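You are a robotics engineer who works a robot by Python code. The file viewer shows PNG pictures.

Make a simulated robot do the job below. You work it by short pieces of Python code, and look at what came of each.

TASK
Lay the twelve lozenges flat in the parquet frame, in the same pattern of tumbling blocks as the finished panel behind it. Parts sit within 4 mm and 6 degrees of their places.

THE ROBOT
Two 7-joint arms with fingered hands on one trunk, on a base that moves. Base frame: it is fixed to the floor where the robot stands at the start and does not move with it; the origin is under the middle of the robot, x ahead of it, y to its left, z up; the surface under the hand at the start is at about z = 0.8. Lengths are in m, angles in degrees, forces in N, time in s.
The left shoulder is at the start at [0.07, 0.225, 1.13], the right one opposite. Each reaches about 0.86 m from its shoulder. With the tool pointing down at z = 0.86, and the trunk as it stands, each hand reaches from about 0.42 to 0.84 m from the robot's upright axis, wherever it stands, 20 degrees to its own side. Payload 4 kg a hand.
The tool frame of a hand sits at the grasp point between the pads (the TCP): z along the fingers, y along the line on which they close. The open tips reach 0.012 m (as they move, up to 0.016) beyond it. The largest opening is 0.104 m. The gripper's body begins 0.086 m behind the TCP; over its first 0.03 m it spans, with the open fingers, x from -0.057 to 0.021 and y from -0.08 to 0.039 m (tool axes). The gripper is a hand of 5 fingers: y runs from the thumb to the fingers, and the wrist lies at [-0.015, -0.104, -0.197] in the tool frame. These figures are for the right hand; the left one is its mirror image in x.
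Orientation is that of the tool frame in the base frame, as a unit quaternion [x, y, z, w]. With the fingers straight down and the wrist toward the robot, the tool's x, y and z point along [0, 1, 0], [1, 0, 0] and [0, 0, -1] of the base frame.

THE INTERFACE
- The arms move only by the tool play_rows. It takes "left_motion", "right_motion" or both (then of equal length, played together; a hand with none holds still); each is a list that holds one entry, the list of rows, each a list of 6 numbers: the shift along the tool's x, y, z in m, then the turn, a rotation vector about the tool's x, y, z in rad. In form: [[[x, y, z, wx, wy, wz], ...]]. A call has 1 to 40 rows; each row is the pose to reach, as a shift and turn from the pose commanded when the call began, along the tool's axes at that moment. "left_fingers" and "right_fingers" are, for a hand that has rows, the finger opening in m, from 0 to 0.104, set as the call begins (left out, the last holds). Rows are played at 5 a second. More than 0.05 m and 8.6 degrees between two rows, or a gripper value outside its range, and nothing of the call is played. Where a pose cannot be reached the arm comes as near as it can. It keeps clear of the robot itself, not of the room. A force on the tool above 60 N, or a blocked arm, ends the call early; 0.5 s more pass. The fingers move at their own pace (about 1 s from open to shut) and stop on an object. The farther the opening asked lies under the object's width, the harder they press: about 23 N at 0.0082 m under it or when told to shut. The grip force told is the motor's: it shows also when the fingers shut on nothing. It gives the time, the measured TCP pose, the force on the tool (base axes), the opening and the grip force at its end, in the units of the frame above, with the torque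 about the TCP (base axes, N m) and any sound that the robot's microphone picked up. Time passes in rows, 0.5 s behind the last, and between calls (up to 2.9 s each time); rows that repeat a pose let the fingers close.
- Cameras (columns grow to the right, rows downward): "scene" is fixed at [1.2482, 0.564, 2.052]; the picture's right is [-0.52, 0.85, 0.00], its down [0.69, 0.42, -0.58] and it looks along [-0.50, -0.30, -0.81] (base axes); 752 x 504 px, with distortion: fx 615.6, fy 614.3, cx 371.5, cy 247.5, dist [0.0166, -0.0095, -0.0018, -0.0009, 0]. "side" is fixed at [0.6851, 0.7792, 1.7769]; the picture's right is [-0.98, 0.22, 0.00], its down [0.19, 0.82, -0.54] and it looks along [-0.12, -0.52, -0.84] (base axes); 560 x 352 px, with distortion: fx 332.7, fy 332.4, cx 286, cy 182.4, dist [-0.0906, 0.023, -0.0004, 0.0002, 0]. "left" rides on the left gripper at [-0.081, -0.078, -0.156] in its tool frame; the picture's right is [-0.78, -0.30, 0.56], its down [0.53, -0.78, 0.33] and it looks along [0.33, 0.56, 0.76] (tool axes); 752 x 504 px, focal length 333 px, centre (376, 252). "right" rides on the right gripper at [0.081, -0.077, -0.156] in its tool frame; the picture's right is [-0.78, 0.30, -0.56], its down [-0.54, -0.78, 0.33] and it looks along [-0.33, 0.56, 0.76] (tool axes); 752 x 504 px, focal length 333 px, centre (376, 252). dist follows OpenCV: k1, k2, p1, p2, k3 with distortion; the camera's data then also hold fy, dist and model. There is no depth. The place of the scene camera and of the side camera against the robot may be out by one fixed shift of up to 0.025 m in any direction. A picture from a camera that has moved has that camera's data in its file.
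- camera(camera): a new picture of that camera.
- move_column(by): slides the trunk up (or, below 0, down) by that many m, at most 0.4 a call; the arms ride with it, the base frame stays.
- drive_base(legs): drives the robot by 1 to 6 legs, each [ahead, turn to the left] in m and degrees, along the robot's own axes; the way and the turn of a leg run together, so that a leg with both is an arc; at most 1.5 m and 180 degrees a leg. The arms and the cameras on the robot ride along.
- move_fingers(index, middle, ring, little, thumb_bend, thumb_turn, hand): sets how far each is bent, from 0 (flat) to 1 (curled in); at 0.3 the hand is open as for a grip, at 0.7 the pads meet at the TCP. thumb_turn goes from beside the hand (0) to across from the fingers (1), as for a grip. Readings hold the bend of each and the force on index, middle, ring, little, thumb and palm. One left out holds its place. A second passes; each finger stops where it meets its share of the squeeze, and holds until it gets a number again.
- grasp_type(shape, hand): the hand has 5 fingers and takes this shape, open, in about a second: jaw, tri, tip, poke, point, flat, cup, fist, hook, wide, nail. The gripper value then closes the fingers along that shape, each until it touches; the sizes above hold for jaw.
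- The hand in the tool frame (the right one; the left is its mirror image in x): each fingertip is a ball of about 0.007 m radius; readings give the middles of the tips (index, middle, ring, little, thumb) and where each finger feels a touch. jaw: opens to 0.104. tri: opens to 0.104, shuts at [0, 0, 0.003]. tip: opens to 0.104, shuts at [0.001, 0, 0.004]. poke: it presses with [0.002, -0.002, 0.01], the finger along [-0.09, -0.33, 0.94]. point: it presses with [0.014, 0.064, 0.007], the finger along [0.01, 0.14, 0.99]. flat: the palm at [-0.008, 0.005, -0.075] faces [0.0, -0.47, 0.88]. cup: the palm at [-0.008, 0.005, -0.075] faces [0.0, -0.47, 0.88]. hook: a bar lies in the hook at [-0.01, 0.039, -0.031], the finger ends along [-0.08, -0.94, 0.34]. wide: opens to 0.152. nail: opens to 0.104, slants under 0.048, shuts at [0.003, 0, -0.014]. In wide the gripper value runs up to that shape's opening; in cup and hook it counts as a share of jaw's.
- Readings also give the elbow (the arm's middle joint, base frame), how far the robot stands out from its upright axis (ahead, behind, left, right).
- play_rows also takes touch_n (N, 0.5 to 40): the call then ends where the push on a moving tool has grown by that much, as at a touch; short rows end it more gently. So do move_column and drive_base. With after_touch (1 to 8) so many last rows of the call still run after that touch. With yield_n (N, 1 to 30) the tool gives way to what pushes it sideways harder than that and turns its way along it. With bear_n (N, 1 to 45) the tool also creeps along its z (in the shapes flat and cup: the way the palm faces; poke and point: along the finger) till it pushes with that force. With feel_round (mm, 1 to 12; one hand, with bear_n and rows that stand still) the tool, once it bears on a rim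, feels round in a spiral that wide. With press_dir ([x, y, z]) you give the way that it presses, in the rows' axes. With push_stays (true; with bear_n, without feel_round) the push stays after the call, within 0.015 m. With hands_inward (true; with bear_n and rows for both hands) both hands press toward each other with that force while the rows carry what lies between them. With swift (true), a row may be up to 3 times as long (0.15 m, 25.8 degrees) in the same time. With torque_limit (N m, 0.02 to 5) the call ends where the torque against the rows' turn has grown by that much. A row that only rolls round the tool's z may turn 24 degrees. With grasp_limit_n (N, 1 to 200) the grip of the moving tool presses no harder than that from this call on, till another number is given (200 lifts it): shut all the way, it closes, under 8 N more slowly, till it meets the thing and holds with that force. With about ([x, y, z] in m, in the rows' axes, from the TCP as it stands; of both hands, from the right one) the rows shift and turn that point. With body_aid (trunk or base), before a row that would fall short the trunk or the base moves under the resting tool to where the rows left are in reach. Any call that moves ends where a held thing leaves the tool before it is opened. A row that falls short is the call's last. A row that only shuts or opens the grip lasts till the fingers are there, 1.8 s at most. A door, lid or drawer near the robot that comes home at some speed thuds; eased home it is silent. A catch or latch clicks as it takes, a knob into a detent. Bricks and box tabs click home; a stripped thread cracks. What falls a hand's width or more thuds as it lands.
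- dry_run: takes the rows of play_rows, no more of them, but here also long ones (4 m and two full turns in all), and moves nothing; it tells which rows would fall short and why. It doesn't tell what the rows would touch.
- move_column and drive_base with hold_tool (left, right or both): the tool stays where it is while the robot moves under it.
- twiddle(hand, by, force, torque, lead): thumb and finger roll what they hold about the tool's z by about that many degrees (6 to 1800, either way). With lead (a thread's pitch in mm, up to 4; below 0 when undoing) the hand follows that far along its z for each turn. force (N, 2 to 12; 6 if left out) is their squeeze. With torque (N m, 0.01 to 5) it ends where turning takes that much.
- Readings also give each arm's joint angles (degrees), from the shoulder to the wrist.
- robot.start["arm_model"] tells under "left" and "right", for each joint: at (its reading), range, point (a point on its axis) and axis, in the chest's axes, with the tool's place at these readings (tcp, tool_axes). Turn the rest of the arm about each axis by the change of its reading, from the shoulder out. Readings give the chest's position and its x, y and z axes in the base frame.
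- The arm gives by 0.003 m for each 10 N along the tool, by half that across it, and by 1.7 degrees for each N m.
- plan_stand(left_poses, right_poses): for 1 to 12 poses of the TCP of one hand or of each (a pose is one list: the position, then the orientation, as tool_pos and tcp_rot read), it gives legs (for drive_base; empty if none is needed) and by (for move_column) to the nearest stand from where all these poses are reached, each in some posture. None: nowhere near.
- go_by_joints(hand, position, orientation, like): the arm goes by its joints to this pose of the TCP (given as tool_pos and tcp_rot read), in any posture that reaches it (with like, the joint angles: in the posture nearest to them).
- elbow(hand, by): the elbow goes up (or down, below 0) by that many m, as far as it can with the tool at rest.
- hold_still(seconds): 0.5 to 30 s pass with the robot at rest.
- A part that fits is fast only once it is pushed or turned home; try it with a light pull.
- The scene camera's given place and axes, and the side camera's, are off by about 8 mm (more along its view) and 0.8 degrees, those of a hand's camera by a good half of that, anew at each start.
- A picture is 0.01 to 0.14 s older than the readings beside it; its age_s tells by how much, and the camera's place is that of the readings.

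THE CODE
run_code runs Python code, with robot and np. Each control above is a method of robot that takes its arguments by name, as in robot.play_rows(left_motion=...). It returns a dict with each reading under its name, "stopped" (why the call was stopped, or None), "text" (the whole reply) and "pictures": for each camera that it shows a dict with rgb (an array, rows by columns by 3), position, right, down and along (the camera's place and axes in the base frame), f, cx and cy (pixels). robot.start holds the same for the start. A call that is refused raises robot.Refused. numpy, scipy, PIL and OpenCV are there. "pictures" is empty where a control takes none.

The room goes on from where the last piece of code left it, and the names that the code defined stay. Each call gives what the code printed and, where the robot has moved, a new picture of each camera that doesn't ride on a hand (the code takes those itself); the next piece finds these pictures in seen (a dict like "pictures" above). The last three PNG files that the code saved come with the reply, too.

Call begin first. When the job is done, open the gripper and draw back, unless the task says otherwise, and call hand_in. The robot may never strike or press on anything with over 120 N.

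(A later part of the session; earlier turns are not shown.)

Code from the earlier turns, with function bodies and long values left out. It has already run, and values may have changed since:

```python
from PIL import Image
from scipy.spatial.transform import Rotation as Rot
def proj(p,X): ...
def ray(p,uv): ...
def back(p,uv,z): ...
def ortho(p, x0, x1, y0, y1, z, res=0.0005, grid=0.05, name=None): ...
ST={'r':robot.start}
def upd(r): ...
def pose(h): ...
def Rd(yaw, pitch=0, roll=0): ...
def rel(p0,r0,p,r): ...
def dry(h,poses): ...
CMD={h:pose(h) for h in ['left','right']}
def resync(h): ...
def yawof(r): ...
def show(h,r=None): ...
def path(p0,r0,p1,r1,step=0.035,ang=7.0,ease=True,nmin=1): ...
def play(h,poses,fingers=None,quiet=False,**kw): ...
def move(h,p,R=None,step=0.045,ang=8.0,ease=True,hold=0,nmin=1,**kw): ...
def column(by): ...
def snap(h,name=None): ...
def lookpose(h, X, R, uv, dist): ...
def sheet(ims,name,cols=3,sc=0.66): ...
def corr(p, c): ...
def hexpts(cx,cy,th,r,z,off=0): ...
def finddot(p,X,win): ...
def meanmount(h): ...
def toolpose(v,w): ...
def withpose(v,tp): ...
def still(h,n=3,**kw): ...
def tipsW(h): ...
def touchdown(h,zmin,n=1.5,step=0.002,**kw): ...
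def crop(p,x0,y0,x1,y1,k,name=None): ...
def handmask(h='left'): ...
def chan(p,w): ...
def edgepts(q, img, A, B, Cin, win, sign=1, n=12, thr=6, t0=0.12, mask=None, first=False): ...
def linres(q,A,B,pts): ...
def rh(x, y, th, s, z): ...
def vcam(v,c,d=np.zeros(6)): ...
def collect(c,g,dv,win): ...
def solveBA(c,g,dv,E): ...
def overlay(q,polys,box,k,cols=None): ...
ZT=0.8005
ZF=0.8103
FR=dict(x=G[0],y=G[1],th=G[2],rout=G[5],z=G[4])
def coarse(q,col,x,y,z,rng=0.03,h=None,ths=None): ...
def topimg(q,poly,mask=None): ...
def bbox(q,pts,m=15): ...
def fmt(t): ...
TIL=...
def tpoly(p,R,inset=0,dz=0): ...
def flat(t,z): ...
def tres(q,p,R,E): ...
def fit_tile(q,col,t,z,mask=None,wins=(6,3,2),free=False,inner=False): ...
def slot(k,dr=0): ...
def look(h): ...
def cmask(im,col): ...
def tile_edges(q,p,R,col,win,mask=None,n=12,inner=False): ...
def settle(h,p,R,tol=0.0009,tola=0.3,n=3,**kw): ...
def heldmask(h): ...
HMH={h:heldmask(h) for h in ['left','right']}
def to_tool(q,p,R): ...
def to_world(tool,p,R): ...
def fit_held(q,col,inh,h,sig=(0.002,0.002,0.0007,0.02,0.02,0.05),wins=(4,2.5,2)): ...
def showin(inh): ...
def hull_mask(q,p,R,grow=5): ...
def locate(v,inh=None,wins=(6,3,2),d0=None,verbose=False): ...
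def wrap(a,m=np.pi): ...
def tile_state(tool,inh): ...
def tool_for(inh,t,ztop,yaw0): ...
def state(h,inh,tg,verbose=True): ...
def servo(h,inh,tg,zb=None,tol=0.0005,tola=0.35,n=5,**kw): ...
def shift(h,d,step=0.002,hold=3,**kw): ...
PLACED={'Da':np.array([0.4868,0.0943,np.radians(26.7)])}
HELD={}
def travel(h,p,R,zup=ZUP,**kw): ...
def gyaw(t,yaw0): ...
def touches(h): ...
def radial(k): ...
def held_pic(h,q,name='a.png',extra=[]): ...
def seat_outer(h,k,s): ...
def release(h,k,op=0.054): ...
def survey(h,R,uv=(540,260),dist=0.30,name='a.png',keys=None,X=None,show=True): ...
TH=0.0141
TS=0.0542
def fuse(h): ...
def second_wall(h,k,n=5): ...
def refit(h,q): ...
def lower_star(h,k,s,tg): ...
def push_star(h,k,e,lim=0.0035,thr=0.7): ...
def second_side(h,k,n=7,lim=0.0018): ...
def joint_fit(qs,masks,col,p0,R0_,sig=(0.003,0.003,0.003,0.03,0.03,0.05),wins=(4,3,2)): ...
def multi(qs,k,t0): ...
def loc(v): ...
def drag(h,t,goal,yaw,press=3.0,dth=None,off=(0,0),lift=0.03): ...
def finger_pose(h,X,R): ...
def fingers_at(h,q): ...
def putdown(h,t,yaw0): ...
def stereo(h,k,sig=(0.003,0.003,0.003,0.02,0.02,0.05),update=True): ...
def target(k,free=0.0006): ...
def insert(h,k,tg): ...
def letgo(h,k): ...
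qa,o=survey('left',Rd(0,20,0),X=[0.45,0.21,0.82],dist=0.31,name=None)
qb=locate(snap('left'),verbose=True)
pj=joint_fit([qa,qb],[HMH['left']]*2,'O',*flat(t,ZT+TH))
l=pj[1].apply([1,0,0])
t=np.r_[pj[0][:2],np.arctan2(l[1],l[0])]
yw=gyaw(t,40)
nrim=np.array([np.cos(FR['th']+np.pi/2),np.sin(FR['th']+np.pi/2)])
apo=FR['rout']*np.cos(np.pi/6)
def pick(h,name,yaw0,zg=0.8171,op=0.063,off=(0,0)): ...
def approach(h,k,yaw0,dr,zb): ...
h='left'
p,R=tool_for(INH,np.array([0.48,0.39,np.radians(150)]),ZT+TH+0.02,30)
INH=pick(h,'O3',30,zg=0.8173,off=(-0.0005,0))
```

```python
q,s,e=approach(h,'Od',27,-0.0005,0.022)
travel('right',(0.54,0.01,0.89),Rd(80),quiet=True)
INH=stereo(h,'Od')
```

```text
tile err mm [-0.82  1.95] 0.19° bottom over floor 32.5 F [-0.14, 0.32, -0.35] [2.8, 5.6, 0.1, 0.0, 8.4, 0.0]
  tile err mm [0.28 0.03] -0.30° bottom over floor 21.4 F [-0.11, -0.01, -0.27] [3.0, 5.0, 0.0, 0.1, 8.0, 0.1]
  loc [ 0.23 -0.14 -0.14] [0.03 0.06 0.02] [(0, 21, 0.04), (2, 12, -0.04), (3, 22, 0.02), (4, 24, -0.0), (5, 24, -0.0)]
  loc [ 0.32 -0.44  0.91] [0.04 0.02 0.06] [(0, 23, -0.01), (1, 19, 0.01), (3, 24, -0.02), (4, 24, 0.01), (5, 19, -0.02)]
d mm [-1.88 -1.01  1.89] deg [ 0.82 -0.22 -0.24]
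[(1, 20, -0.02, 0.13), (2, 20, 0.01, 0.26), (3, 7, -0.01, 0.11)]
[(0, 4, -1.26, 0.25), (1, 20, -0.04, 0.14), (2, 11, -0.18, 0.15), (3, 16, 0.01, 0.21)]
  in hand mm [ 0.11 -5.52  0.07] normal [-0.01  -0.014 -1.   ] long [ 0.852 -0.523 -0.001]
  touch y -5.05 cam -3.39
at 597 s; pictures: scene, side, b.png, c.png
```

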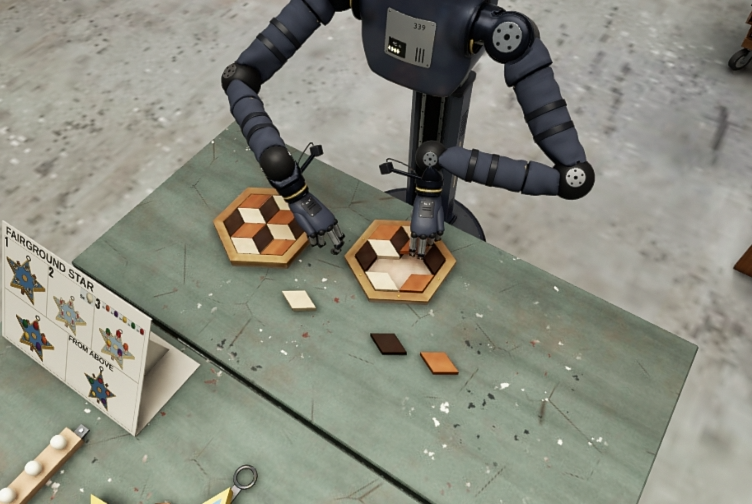

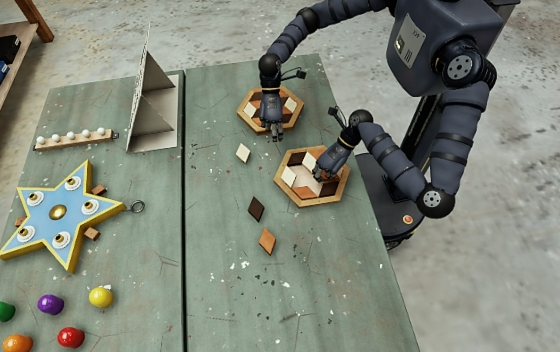

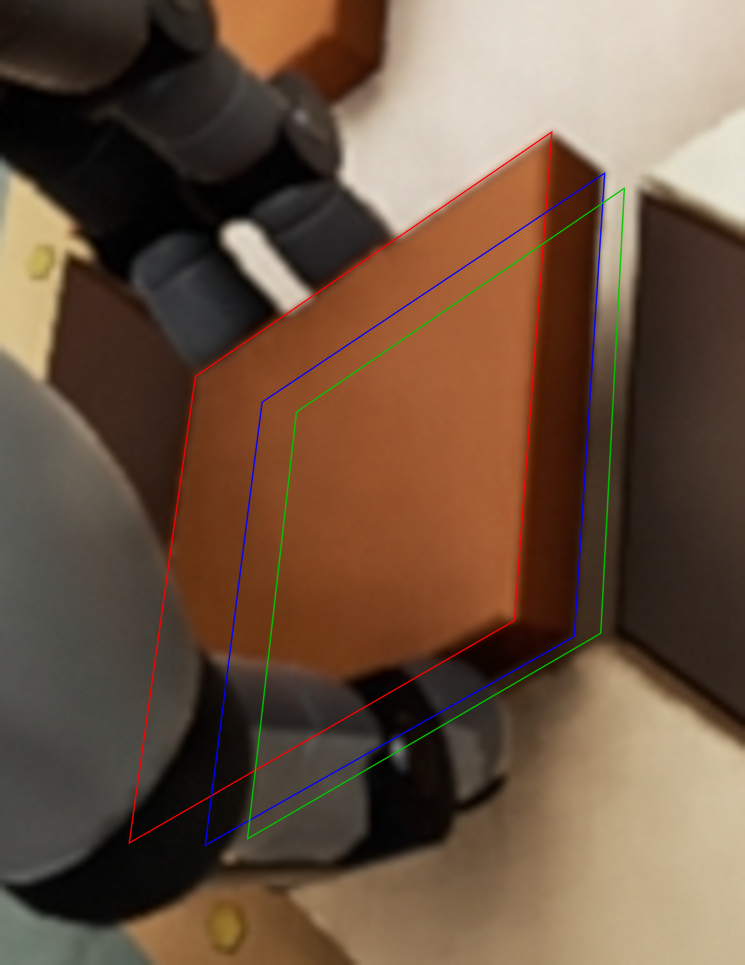

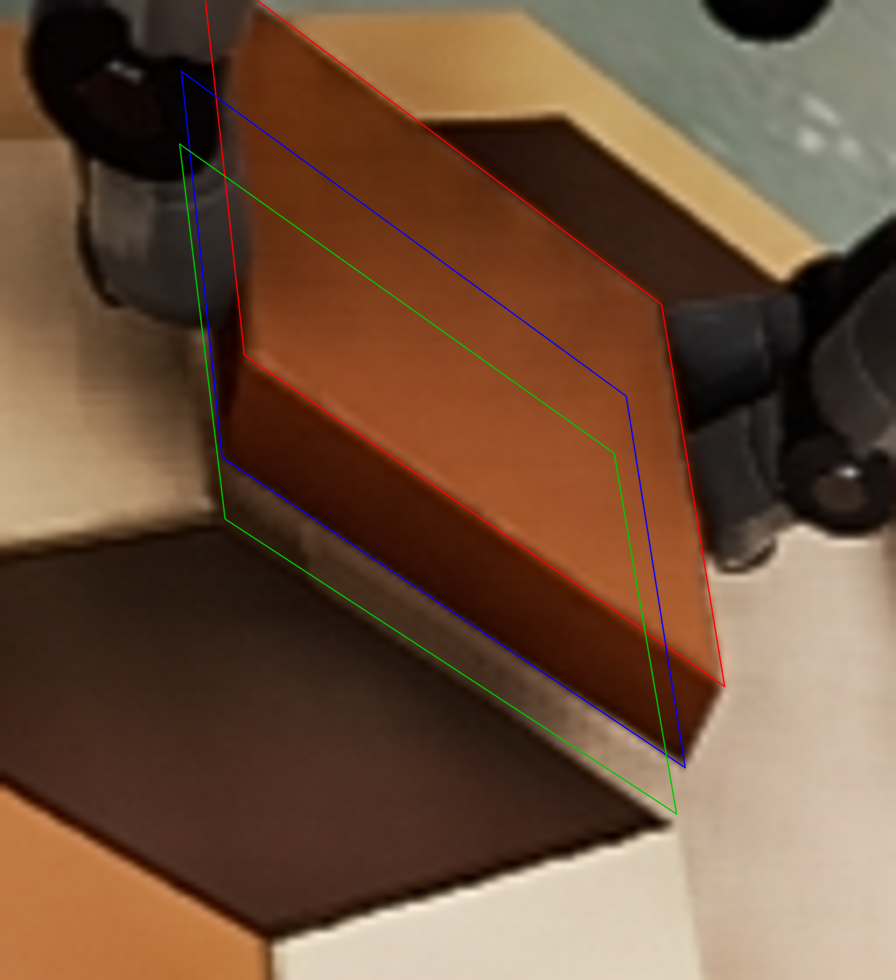

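```python
import io,contextlib
def quiet(f,*a,**k):
    with contextlib.redirect_stdout(io.StringIO()): return f(*a,**k)
def state(h,inh,tg,verbose=True):
    inh=HELD[h]['inh']; v=snap(h); q=locate(v,inh)
    inh=quiet(fit_held,q,HELD[h]['col'],inh,h,sig=(0.001,0.001,0.00003,0.0005,0.0005,0.01),wins=(2.5,2)); HELD[h]['inh']=inh
    s=tile_state(q['tool'],inh); r=ST['r']; e=np.r_[s[:2]-tg[:2],wrap(s[2]-tg[2])]; tc=touches(h)
    ty=((tc[0][1]+tc[1][1])/2+tc[4][1])/2*1000 if tc and all(tc[i] for i in (0,1,4)) else np.nan
    if verbose: print(f"  err {(e[:2]*1000).round(2)} {np.degrees(e[2]):.2f}° bottom {(s[3]-TH-ZF)*1000:.1f} inh {(inh[0]*1000).round(1)} touch y {ty:.1f} F",r.get(h+'_mean force'),r[h+'_finger forces'][:5])
    return q,s,e
i0=HELD[h]['inh']; HELD[h]['inh']=(i0[0]+np.array([0.0003,0.0003,0.0006]),i0[1])
tg=target('Od')
q,s,e=insert(h,'Od',tg)
stereo(h,'Od',update=False);
```

```text
Lb free
  Db Dd play mm 2.75
  target offset [ 0.44 -0.33] radial -0.54
  err [-1.32 -0.72] -0.56° bottom 22.6 inh [ 0.3 -5.1  0.7] touch y -5.0 F [0.11, -0.02, -0.04] [2.7, 5.3, 0.0, 0.0, 7.9]
  err [-0.25  0.06] -0.09° bottom 18.0 inh [ 0.2 -5.1  0.7] touch y -5.0 F [-0.02, -0.06, -0.24] [2.7, 5.4, 0.0, 0.1, 8.0]
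  err [-0.41 -1.14] -0.33° bottom 14.2 inh [-0.2 -5.1  0.7] touch y -4.5 F [0.2, 0.41, -0.39] [2.6, 5.8, 0.0, 0.0, 8.3]
t=601.4 left pos [0.4134 0.196  0.8369] err mm [-1.9  0.9  6.2] deg [ 0.03  0.25 -0.2 ] F [-0.2, 0.1, 0.1] gap 0.0393 grip 7.9 stop stopped in row 5 (left hand): the force on the tool changed by as much as was asked; the commanded pose now lies on the row's line, as far along as the tool got
  err [ 0.18 -0.94] -0.53° bottom 12.1 inh [-0.2 -5.1  0.7] touch y -5.4 F [-0.25, 0.17, 0.03] [2.8, 5.6, 0.0, 0.0, 8.6]
  loc [ 1.04 -0.24  0.3 ] [-0.06  0.13  0.05] [(0, 22, 0.03), (2, 12, -0.05), (3, 20, 0.03), (4, 24, -0.01), (5, 24, -0.02)]
  loc [ 0.51 -0.38  0.92] [0.05 0.02 0.07] [(0, 23, -0.02), (1, 20, -0.01), (3, 24, -0.0), (4, 24, -0.0), (5, 19, -0.01)]
d mm [ 0.04 -0.15  0.5 ] deg [1.27 1.82 1.31]
[(1, 20, 0.07, 0.13), (2, 19, -0.03, 0.2), (3, 7, 0.12, 0.09)]
[(0, 9, -0.95, 0.51), (1, 20, -0.09, 0.16), (2, 12, -0.2, 0.38), (3, 19, 0.02, 0.21)]
  in hand mm [-0.31 -5.13  0.16] normal [-0.044  0.006 -0.999] long [ 0.844 -0.535 -0.04 ]
  touch y -5.4 cam -5.1
at 602 s; pictures: scene, side, b.png, c.png
```

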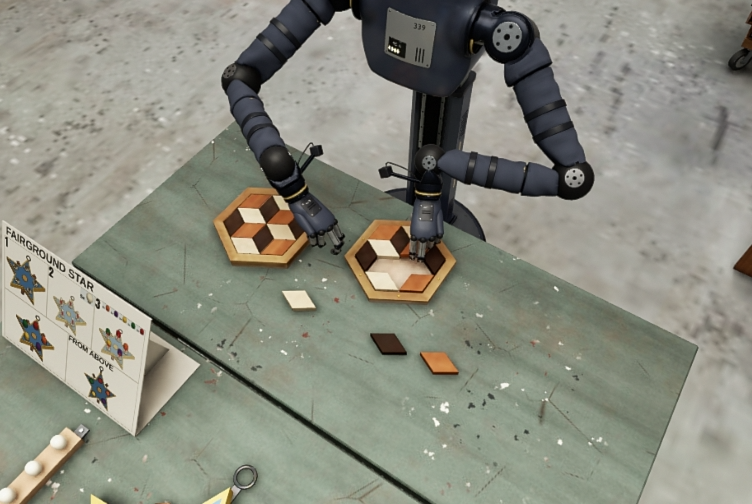

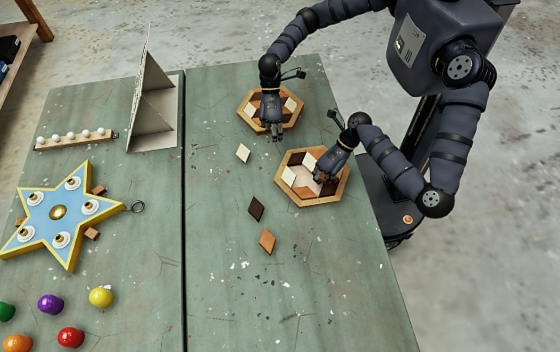

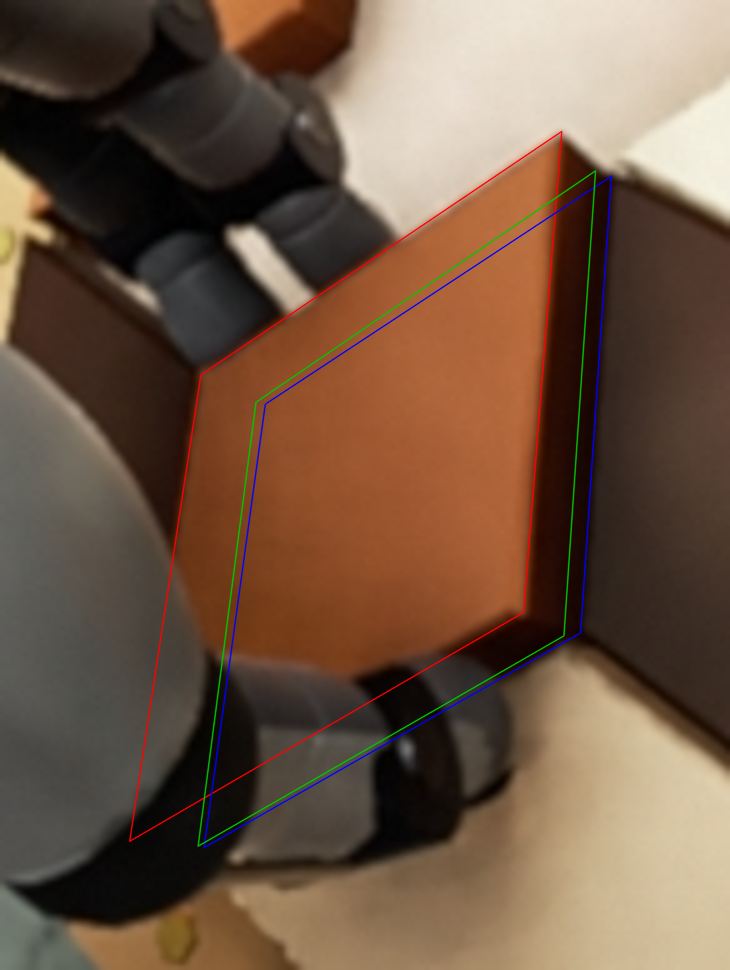

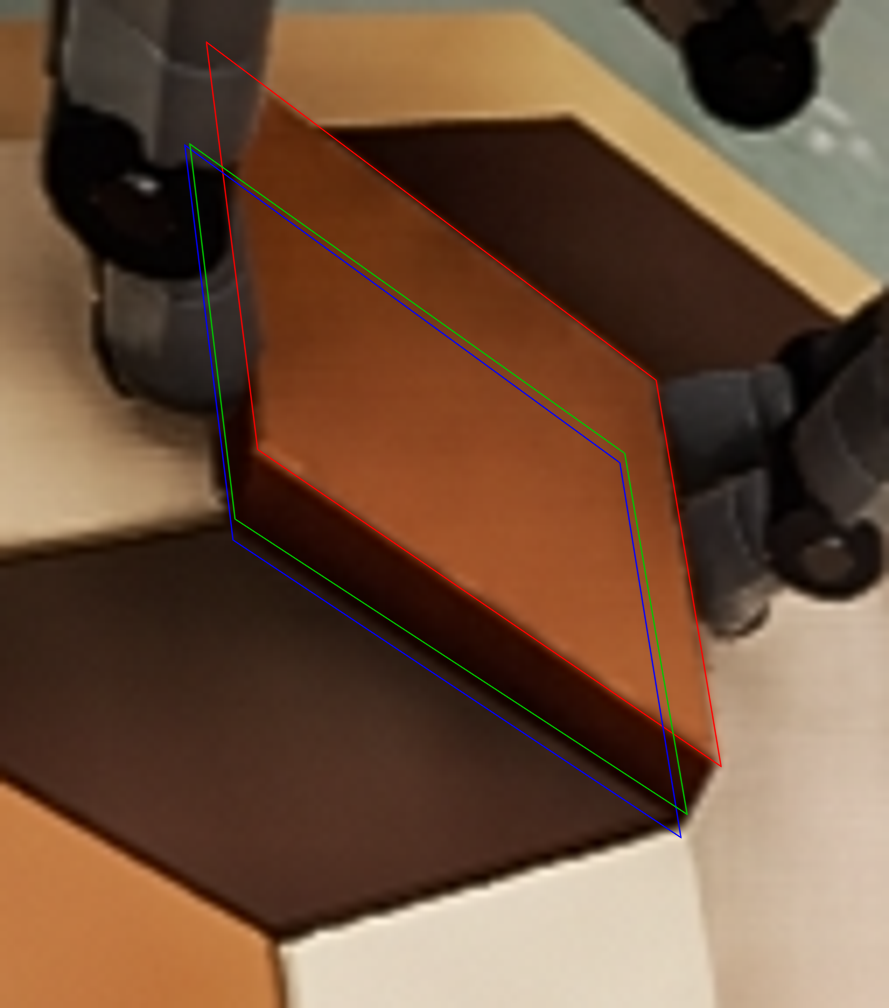

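```python
p0,r0=CMD[h]
play(h,[(p0+[0.0004,0.0010,0.0005],Rot.from_euler('z',-0.4,degrees=True)*r0)]*4,quiet=True)
q,s,e=state(h,None,tg)
r=shift(h,np.array([0,0,-0.005]),step=0.001,hold=0,touch_n=2.5,quiet=True)
still(h,4,quiet=True); q,s,e=state(h,None,tg)
stereo(h,'Od',update=False);
```

```text
err [0.51 0.95] -1.12° bottom 13.0 inh [ 0.3 -5.1  0.7] touch y -4.5 F [-0.26, -0.42, -0.13] [2.5, 5.6, 0.0, 0.0, 8.2]
t=604.3 left pos [0.4153 0.1952 0.8362] err mm [ 1.5 -1.8  3.8] deg [-0.1   0.06 -0.01] F [0.2, -0.9, 0.2] gap 0.0397 grip 7.8 stop stopped in row 3 (left hand): the force on the tool changed by as much as was asked; the commanded pose now lies on the row's line, as far along as the tool got
  err [ 0.46 -0.14] -2.20° bottom 11.8 inh [ 0.5 -5.2  0.7] touch y -4.9 F [0.2, -0.4, 0.86] [2.6, 5.6, 0.0, 0.0, 9.0]
  loc [-0.04  0.52  0.6 ] [ 0.    0.08 -0.06] [(0, 22, 0.03), (2, 12, -0.07), (3, 19, 0.03), (4, 24, -0.02), (5, 24, -0.01)]
  loc [ 0.5  -0.35  0.94] [0.05 0.02 0.07] [(0, 23, -0.02), (1, 20, -0.0), (3, 24, 0.0), (4, 24, 0.01), (5, 19, -0.02)]
d mm [-0.01 -0.3   0.72] deg [1.24 2.21 1.57]
[(1, 20, 0.04, 0.1), (2, 20, -0.04, 0.27), (3, 6, 0.1, 0.19)]
[(0, 12, -0.87, 1.01), (1, 20, -0.02, 0.14), (2, 12, -0.2, 0.41), (3, 19, -0.05, 0.15)]
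  in hand mm [ 0.22 -5.32 -0.07] normal [-0.046  0.012 -0.999] long [ 0.853 -0.52  -0.046]
  touch y -4.95 cam -5.19
at 605 s; pictures: scene, side, b.png, c.png
```

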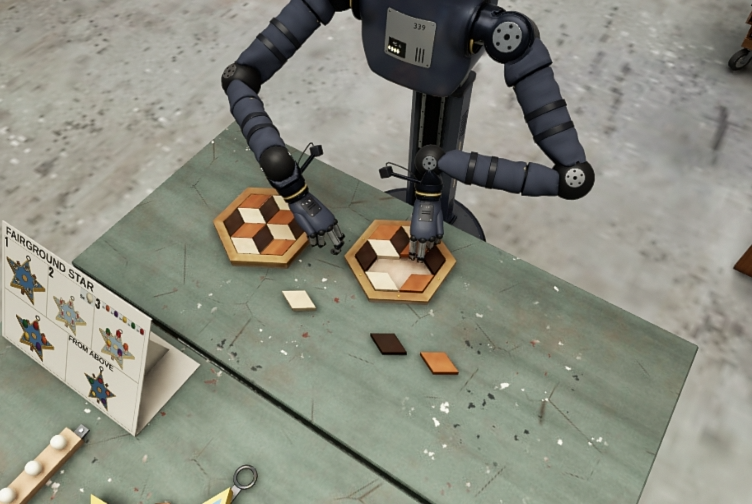

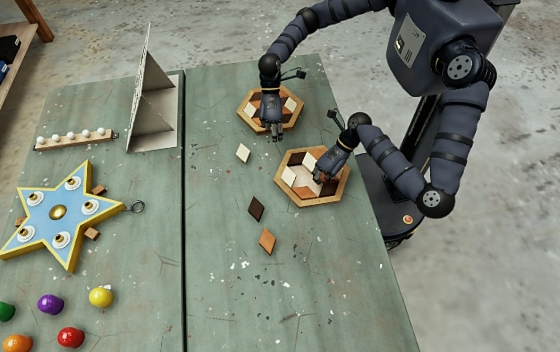

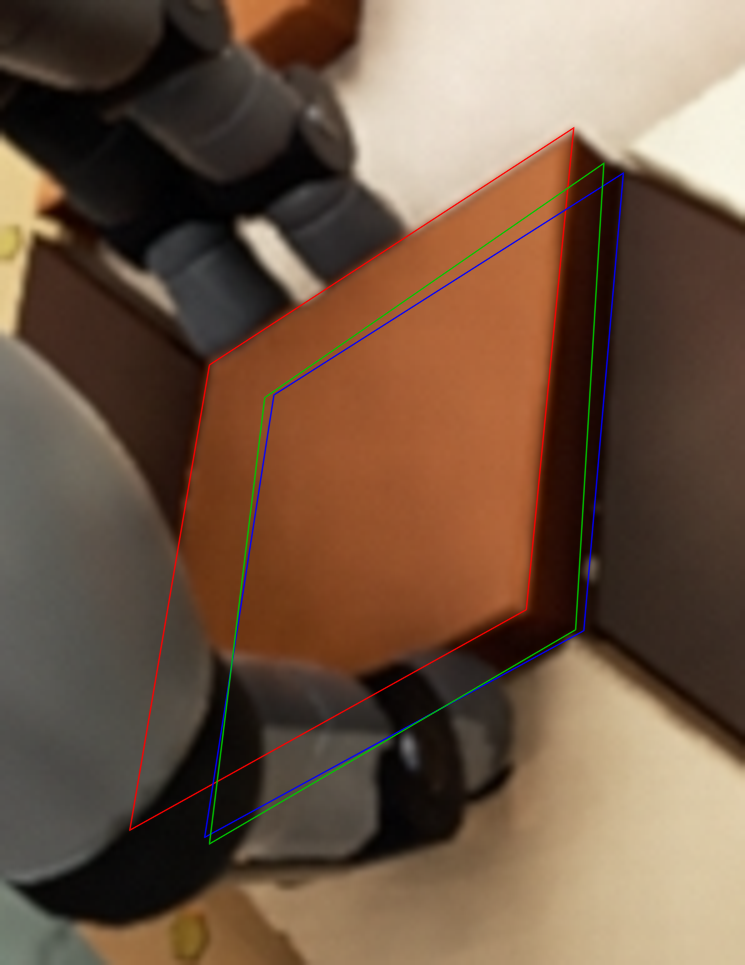

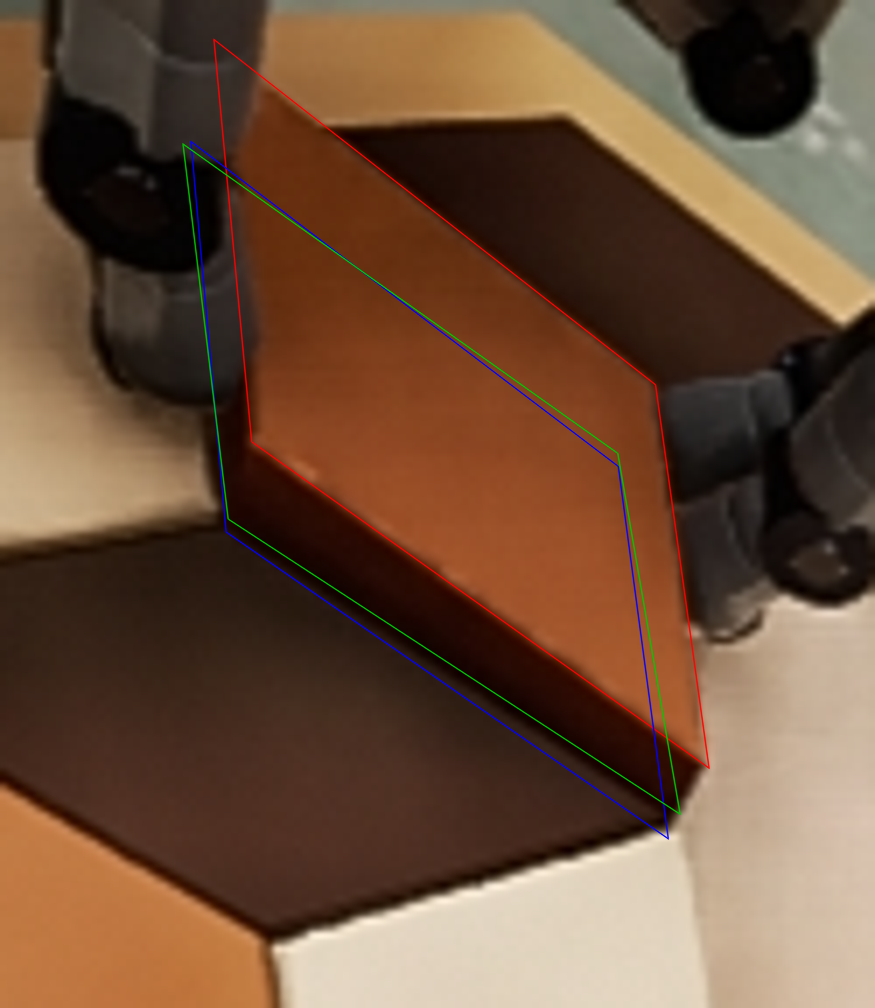

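```python
p0,r0=CMD[h]
play(h,[(p0+[0,0,0.0003],Rot.from_euler('z',0.8,degrees=True)*r0)]*3,quiet=True)
q,s,e=state(h,None,tg)
letgo(h,'Od')
travel('right',(0.50,-0.14,0.95),Rd(60),quiet=True)
q,o=survey('left',Rd(0,20,0))
```

```text
err [ 0.85 -0.22] -0.74° bottom 12.5 inh [ 0.3 -5.1  0.6] touch y -4.7 F [0.38, -0.27, 0.07] [2.8, 5.1, 0.0, 0.1, 8.0]
  loc [ 0.28  0.16 -0.03] [ 0.   -0.03  0.  ] [(0, 23, 0.03), (1, 23, 0.02), (2, 24, -0.04), (3, 22, 0.04), (4, 22, -0.0), (5, 24, -0.02)]
Da off mm [ 0.3  -0.21] 0.1 {'n': [(0, 12, 0.0), (1, 12, -0.14), (2, 12, 0.01), (3, 12, -0.1)], 'rms': 0.05}
Lb off mm [-0.33 -0.17] 0.38 {'n': [(0, 12, -0.15), (1, 12, -0.24), (2, 12, -0.15), (3, 12, -0.12)], 'rms': 0.15}
Db off mm [0.09 0.24] -0.13 {'n': [(0, 12, -0.1), (1, 12, -0.1), (2, 12, -0.11), (3, 12, -0.14)], 'rms': 0.1}
Oa off mm [0.91 0.37] 0.25 {'n': [(0, 12, 0.23), (1, 12, 0.75), (2, 12, 0.22), (3, 12, 0.07)], 'rms': 0.24}
Ob off mm [ 0.58 -0.33] 0.94 {'n': [(0, 3, -2.01), (1, 12, -0.48), (2, 12, -0.1), (3, 12, -0.49)], 'rms': 0.48}
La off mm [ 0.48 -0.04] -0.0 {'n': [(0, 12, 0.15), (1, 12, 0.14), (2, 12, 0.12), (3, 12, 0.18)], 'rms': 0.15}
Ld off mm [-0.37 -0.95] -0.09 {'n': [(0, 12, 0.26), (1, 12, 0.01), (2, 12, 0.25), (3, 12, 0.03)], 'rms': 0.14}
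Dd off mm [-0.28 -1.5 ] 0.07 {'n': [(0, 12, 1.15), (1, 12, 1.31), (2, 12, 0.12), (3, 12, 0.14)], 'rms': 0.38}
Od off mm [ 1.83 -1.46] 1.13 {'n': [(0, 12, -0.18), (1, 12, -0.29), (2, 12, -0.19), (3, 12, -0.18)], 'rms': 0.26}
at 614 s; pictures: scene, side, b.png, c.png, a.png
```

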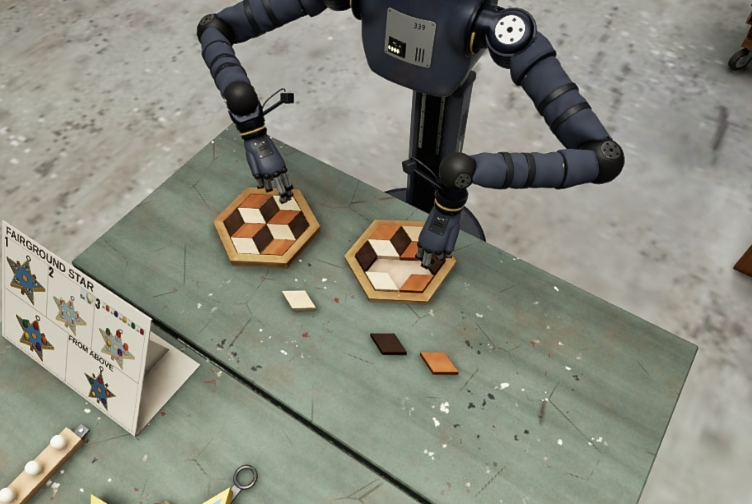

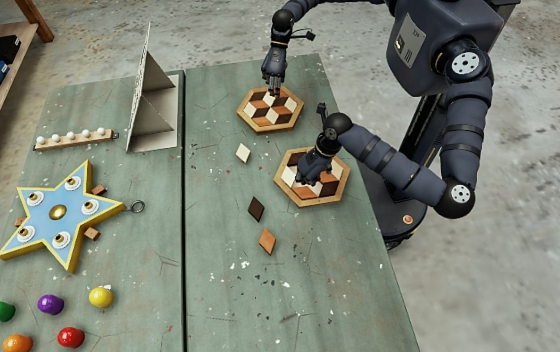

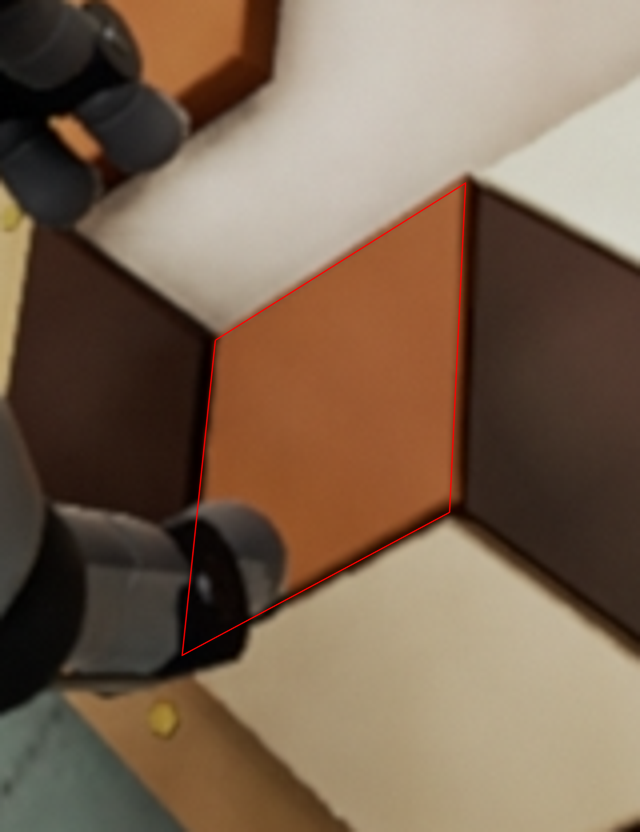

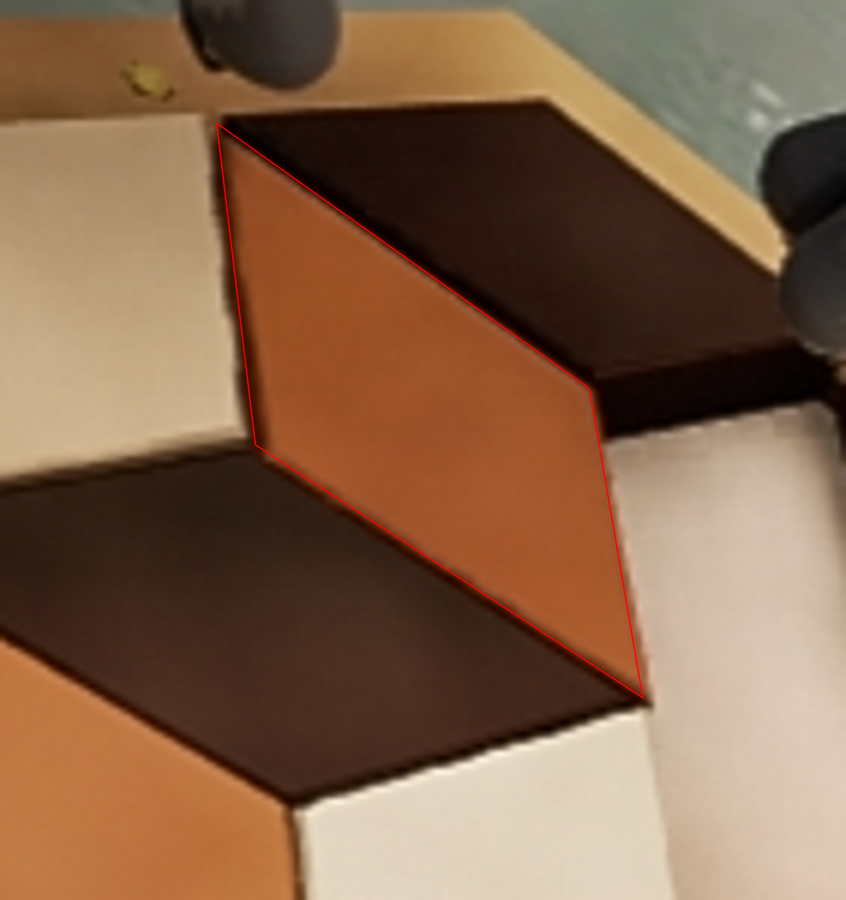

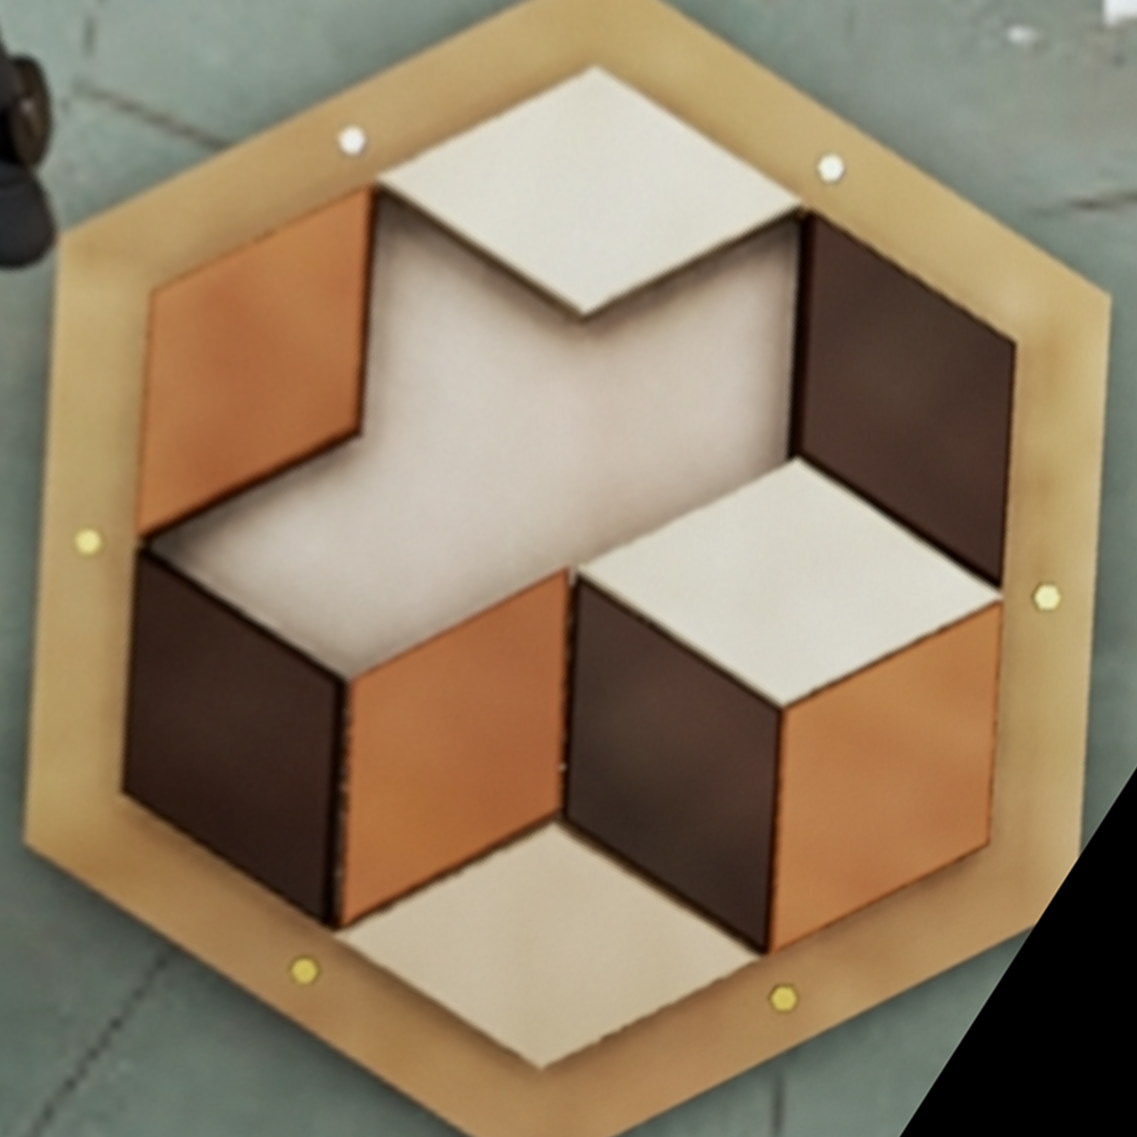

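```python
def side_push(h,k,t,ang,lat,along=None,force=1.2):
    n=np.array([np.cos(np.radians(ang)),np.sin(np.radians(ang))]); R=Rd(ang,20); xt=Rd(ang).apply([1,0,0])[:2]
    still(h,2,fingers=0.05,quiet=True)
    X=np.r_[t[:2]+n*(0.0235+0.007+0.005)+xt*lat,ZF+0.0108]
    travel(h,finger_pose(h,X+[0,0,0.022],R),R,quiet=True)
    q=locate(snap(h)); e=X-fingers_at(h,q); assert np.linalg.norm(e[:2])<0.005
    shift(h,np.r_[e[:2],0],hold=1,quiet=True)
    r=shift(h,np.r_[0,0,e[2]],step=0.003,hold=2,touch_n=2.5,quiet=True); assert not r['stopped']
    d=-n if along is None else np.array(along)
    shift(h,np.r_[-n*0.004,0],hold=3,quiet=True); tt=t.copy()
    for i in range(8):
        shift(h,np.r_[d*0.0013,0],hold=4,quiet=True)
        q=locate(snap(h)); tt,info=fit_tile(q,k[0],tt,ZF+TH+0.0003,HMH[h],wins=(3,2)); F=np.array(ST['r'][h+'_mean force'])
        print(((tt-slot(k))[:2]*1000).round(2),np.degrees(wrap(tt[2]-slot(k)[2])).round(2),F,ST['r'][h+'_finger forces'][:2],info['rms'])
        if F[:2]@n>force: break
    Image.fromarray(overlay(q,[rh(*slot(k),TS,ZF+TH)],(260,200,540,470),3)).save('b.png')
    shift(h,np.r_[n*0.005,0],hold=0,quiet=True); shift(h,np.array([0,0,0.04]),step=0.008,hold=0,quiet=True)
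    return tt
a=np.degrees(FR['th'])
tt=side_push('left','Od',o['Od'],30+a,-0.005)
PLACED['Od']=tt
q,o=survey('left',Rd(0,20,0))
```

```text
[ 0.95 -1.23] 1.66 [ 0.13 -0.38  0.22] [0.0, 0.0] 0.2
[ 0.42 -1.45] 1.0 [ 0.11 -0.01 -0.04] [0.0, 0.0] 0.16
[-0.74 -1.67] 0.61 [ 0.43  0.03 -0.09] [0.1, 0.3] 0.08
[-0.78 -1.62] 0.38 [ 1.4   0.67 -0.13] [0.7, 0.7] 0.16
  loc [-0.65  0.7  -0.08] [0.05 0.01 0.01] [(0, 23, 0.04), (1, 23, 0.02), (2, 24, -0.05), (3, 21, 0.02), (4, 21, 0.02), (5, 24, -0.09)]
Da off mm [ 0.3  -0.21] 0.11 {'n': [(0, 12, 0.02), (1, 12, -0.1), (2, 12, 0.04), (3, 12, -0.07)], 'rms': 0.06}
Lb off mm [-0.54 -0.25] 0.34 {'n': [(0, 12, -0.15), (1, 12, -0.37), (2, 12, -0.14), (3, 12, -0.33)], 'rms': 0.2}
Db off mm [0.14 0.25] -0.16 {'n': [(0, 12, -0.13), (1, 12, -0.13), (2, 12, -0.11), (3, 12, -0.15)], 'rms': 0.12}
Oa off mm [0.72 0.57] -0.07 {'n': [(0, 10, 0.49), (1, 12, 0.55), (2, 12, 0.18), (3, 12, 0.14)], 'rms': 0.29}
Ob off mm [ 0.5  -0.26] 0.92 {'n': [(0, 3, -1.93), (1, 12, -0.52), (2, 12, -0.14), (3, 12, -0.41)], 'rms': 0.46}
La off mm [0.46 0.08] 0.05 {'n': [(0, 12, 0.2), (1, 12, 0.19), (2, 12, 0.18), (3, 12, 0.18)], 'rms': 0.18}
Ld off mm [-0.36 -0.98] -0.12 {'n': [(0, 12, 0.47), (1, 12, 0.1), (2, 12, 0.31), (3, 12, 0.06)], 'rms': 0.18}
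Dd off mm [-0.25 -1.29] 0.45 {'n': [(0, 12, 0.3), (1, 12, 1.19), (2, 12, 0.33), (3, 12, 0.17)], 'rms': 0.33}
Od off mm [-0.67 -2.06] 1.07 {'n': [(0, 12, 0.6), (1, 12, -0.05), (2, 12, 0.52), (3, 12, -0.0)], 'rms': 0.35}
at 630 s; pictures: scene, side, b.png, a.png
```

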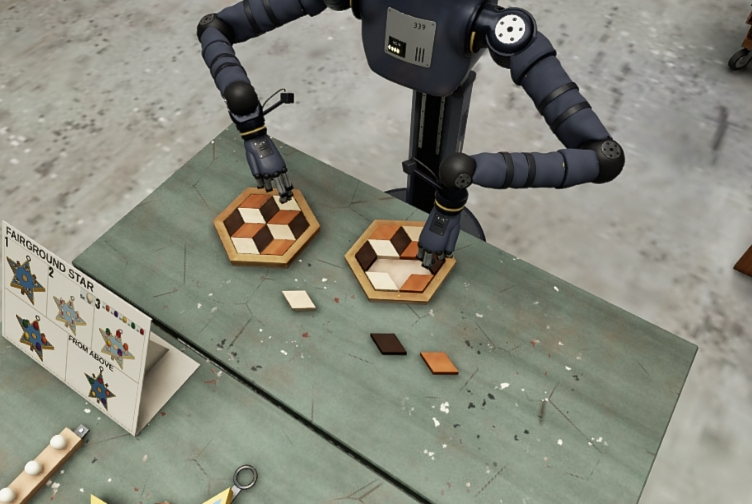

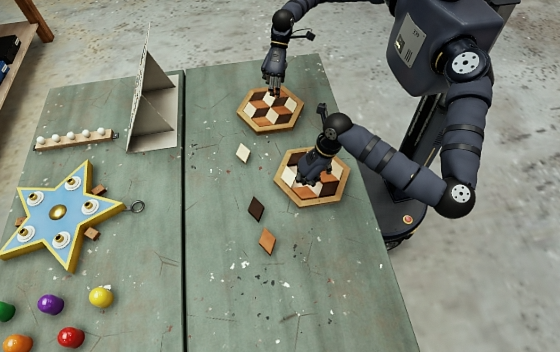

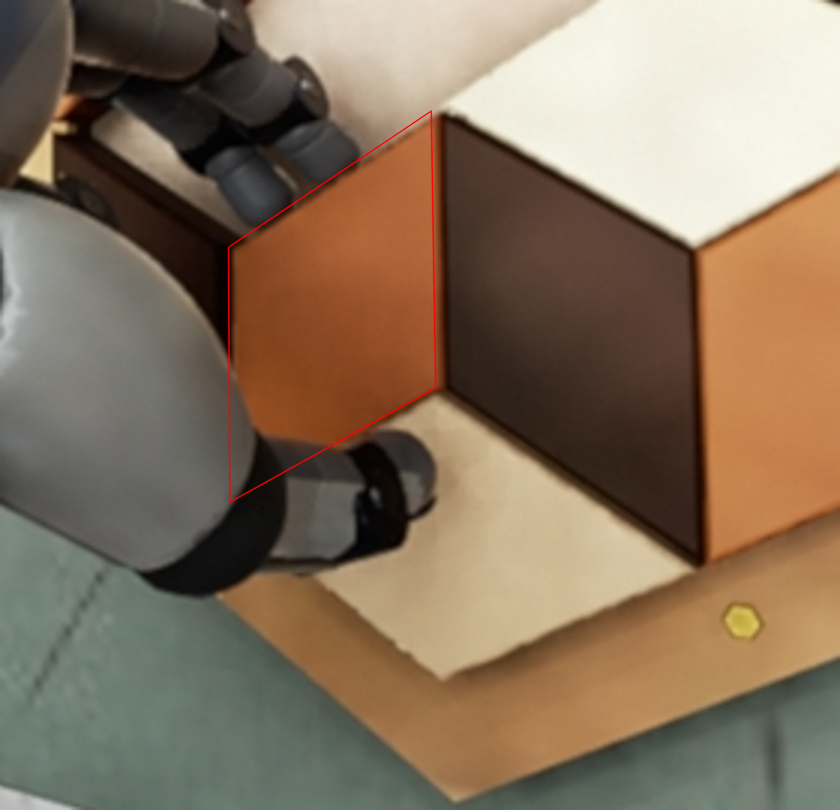

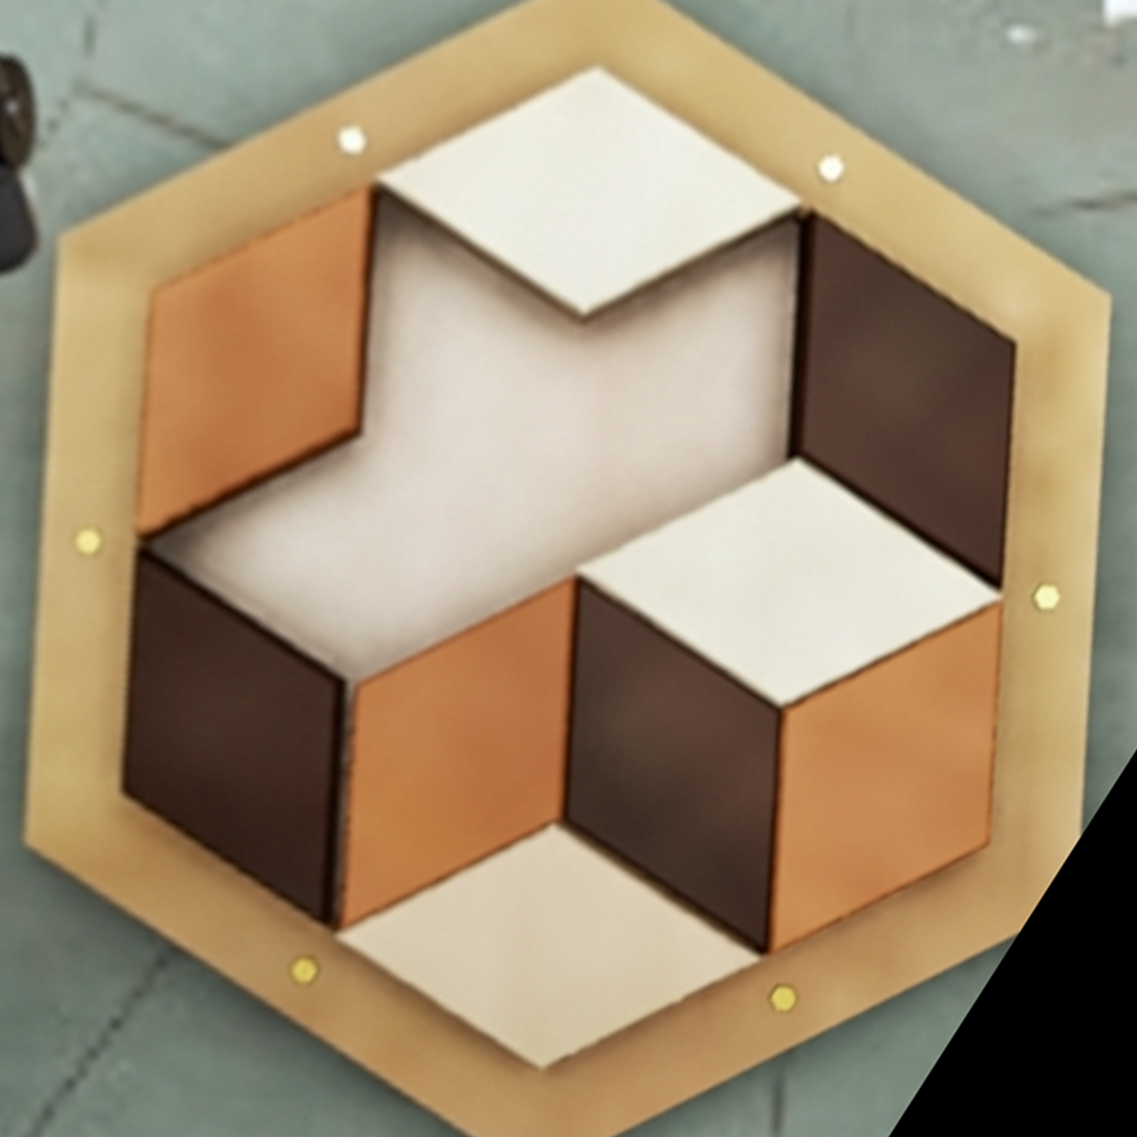

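```python
PLACED['Od']=slot('Od')+[-0.0007,-0.0017,0]
travel('right',(0.48,-0.25,1.0),Rd(40),quiet=True)
travel('left',(0.58,0.14,0.92),Rd(0),quiet=True)
print(dry('left',[(np.r_[TIL['L3'][:2],0.9],Rd(31)),(np.r_[TIL['L3'][:2],0.815],Rd(31))])['text'].split('\n')[0])
INH=pick(h,'L3',-29,zg=0.8174); fuse(h)
```

```text
every row is in reach
L3 (0.6706,0.0182,91.24°) 0.82 {'n': [(0, 5, 0.38), (1, 12, 0.06), (2, 12, 0.17), (3, 6, 0.63)], 'rms': 0.16}
  corr [  0.7  -0.9 -19.1] {'n': [(0, 2, 0.42), (1, 12, 0.13), (2, 12, 0.04), (3, 8, 0.34)], 'rms': 0.2}
t=643.0 left pos [0.6707 0.0182 0.8182] err mm [0.3 1.7 1.4] deg [0.24 0.03 0.18] F [0.3, -0.1, 0.4] gap 0.0431 grip 8.1 stop None
  in hand mm [-0.43  0.1   2.84] normal [ 0.003 -0.005 -1.   ] long [ 0.866 -0.501  0.005]
   {'n': [(0, 2, -0.2), (1, 12, 0.05), (2, 10, -0.28), (3, 5, 0.78)], 'rms': 0.15} [3.9, 3.9, 0.0, 0.0, 7.7, 0.0] [[-0.0077, 0.0233, 0.004], [0.0078, 0.0229, 0.0041], None, None, [0.0008, -0.024, 0.002]]
  test 0.0414 [4.0, 3.7, 0.0, 0.1, 7.7, 0.0] [[-0.0085, 0.0231, 0.0035], [0.0087, 0.0215, 0.0047], None, None, [-0.0009, -0.0238, 0.0039]]
  held d mm [-0.02  0.75  0.01] deg [1.88 0.3  0.15] [(0, 2, -0.13), (1, 20, -0.0), (2, 10, -0.11), (3, 8, 0.05)]
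   [3.3, 4.1, 0.0, 0.0, 7.4, 0.0] [[-0.0084, 0.0227, 0.0042], [0.009, 0.0228, 0.0038], None, None, [0.0008, -0.0243, 0.0033]]
  touch y -0.77 cam 0.1
at 649 s; pictures: scene, side, a.png
```

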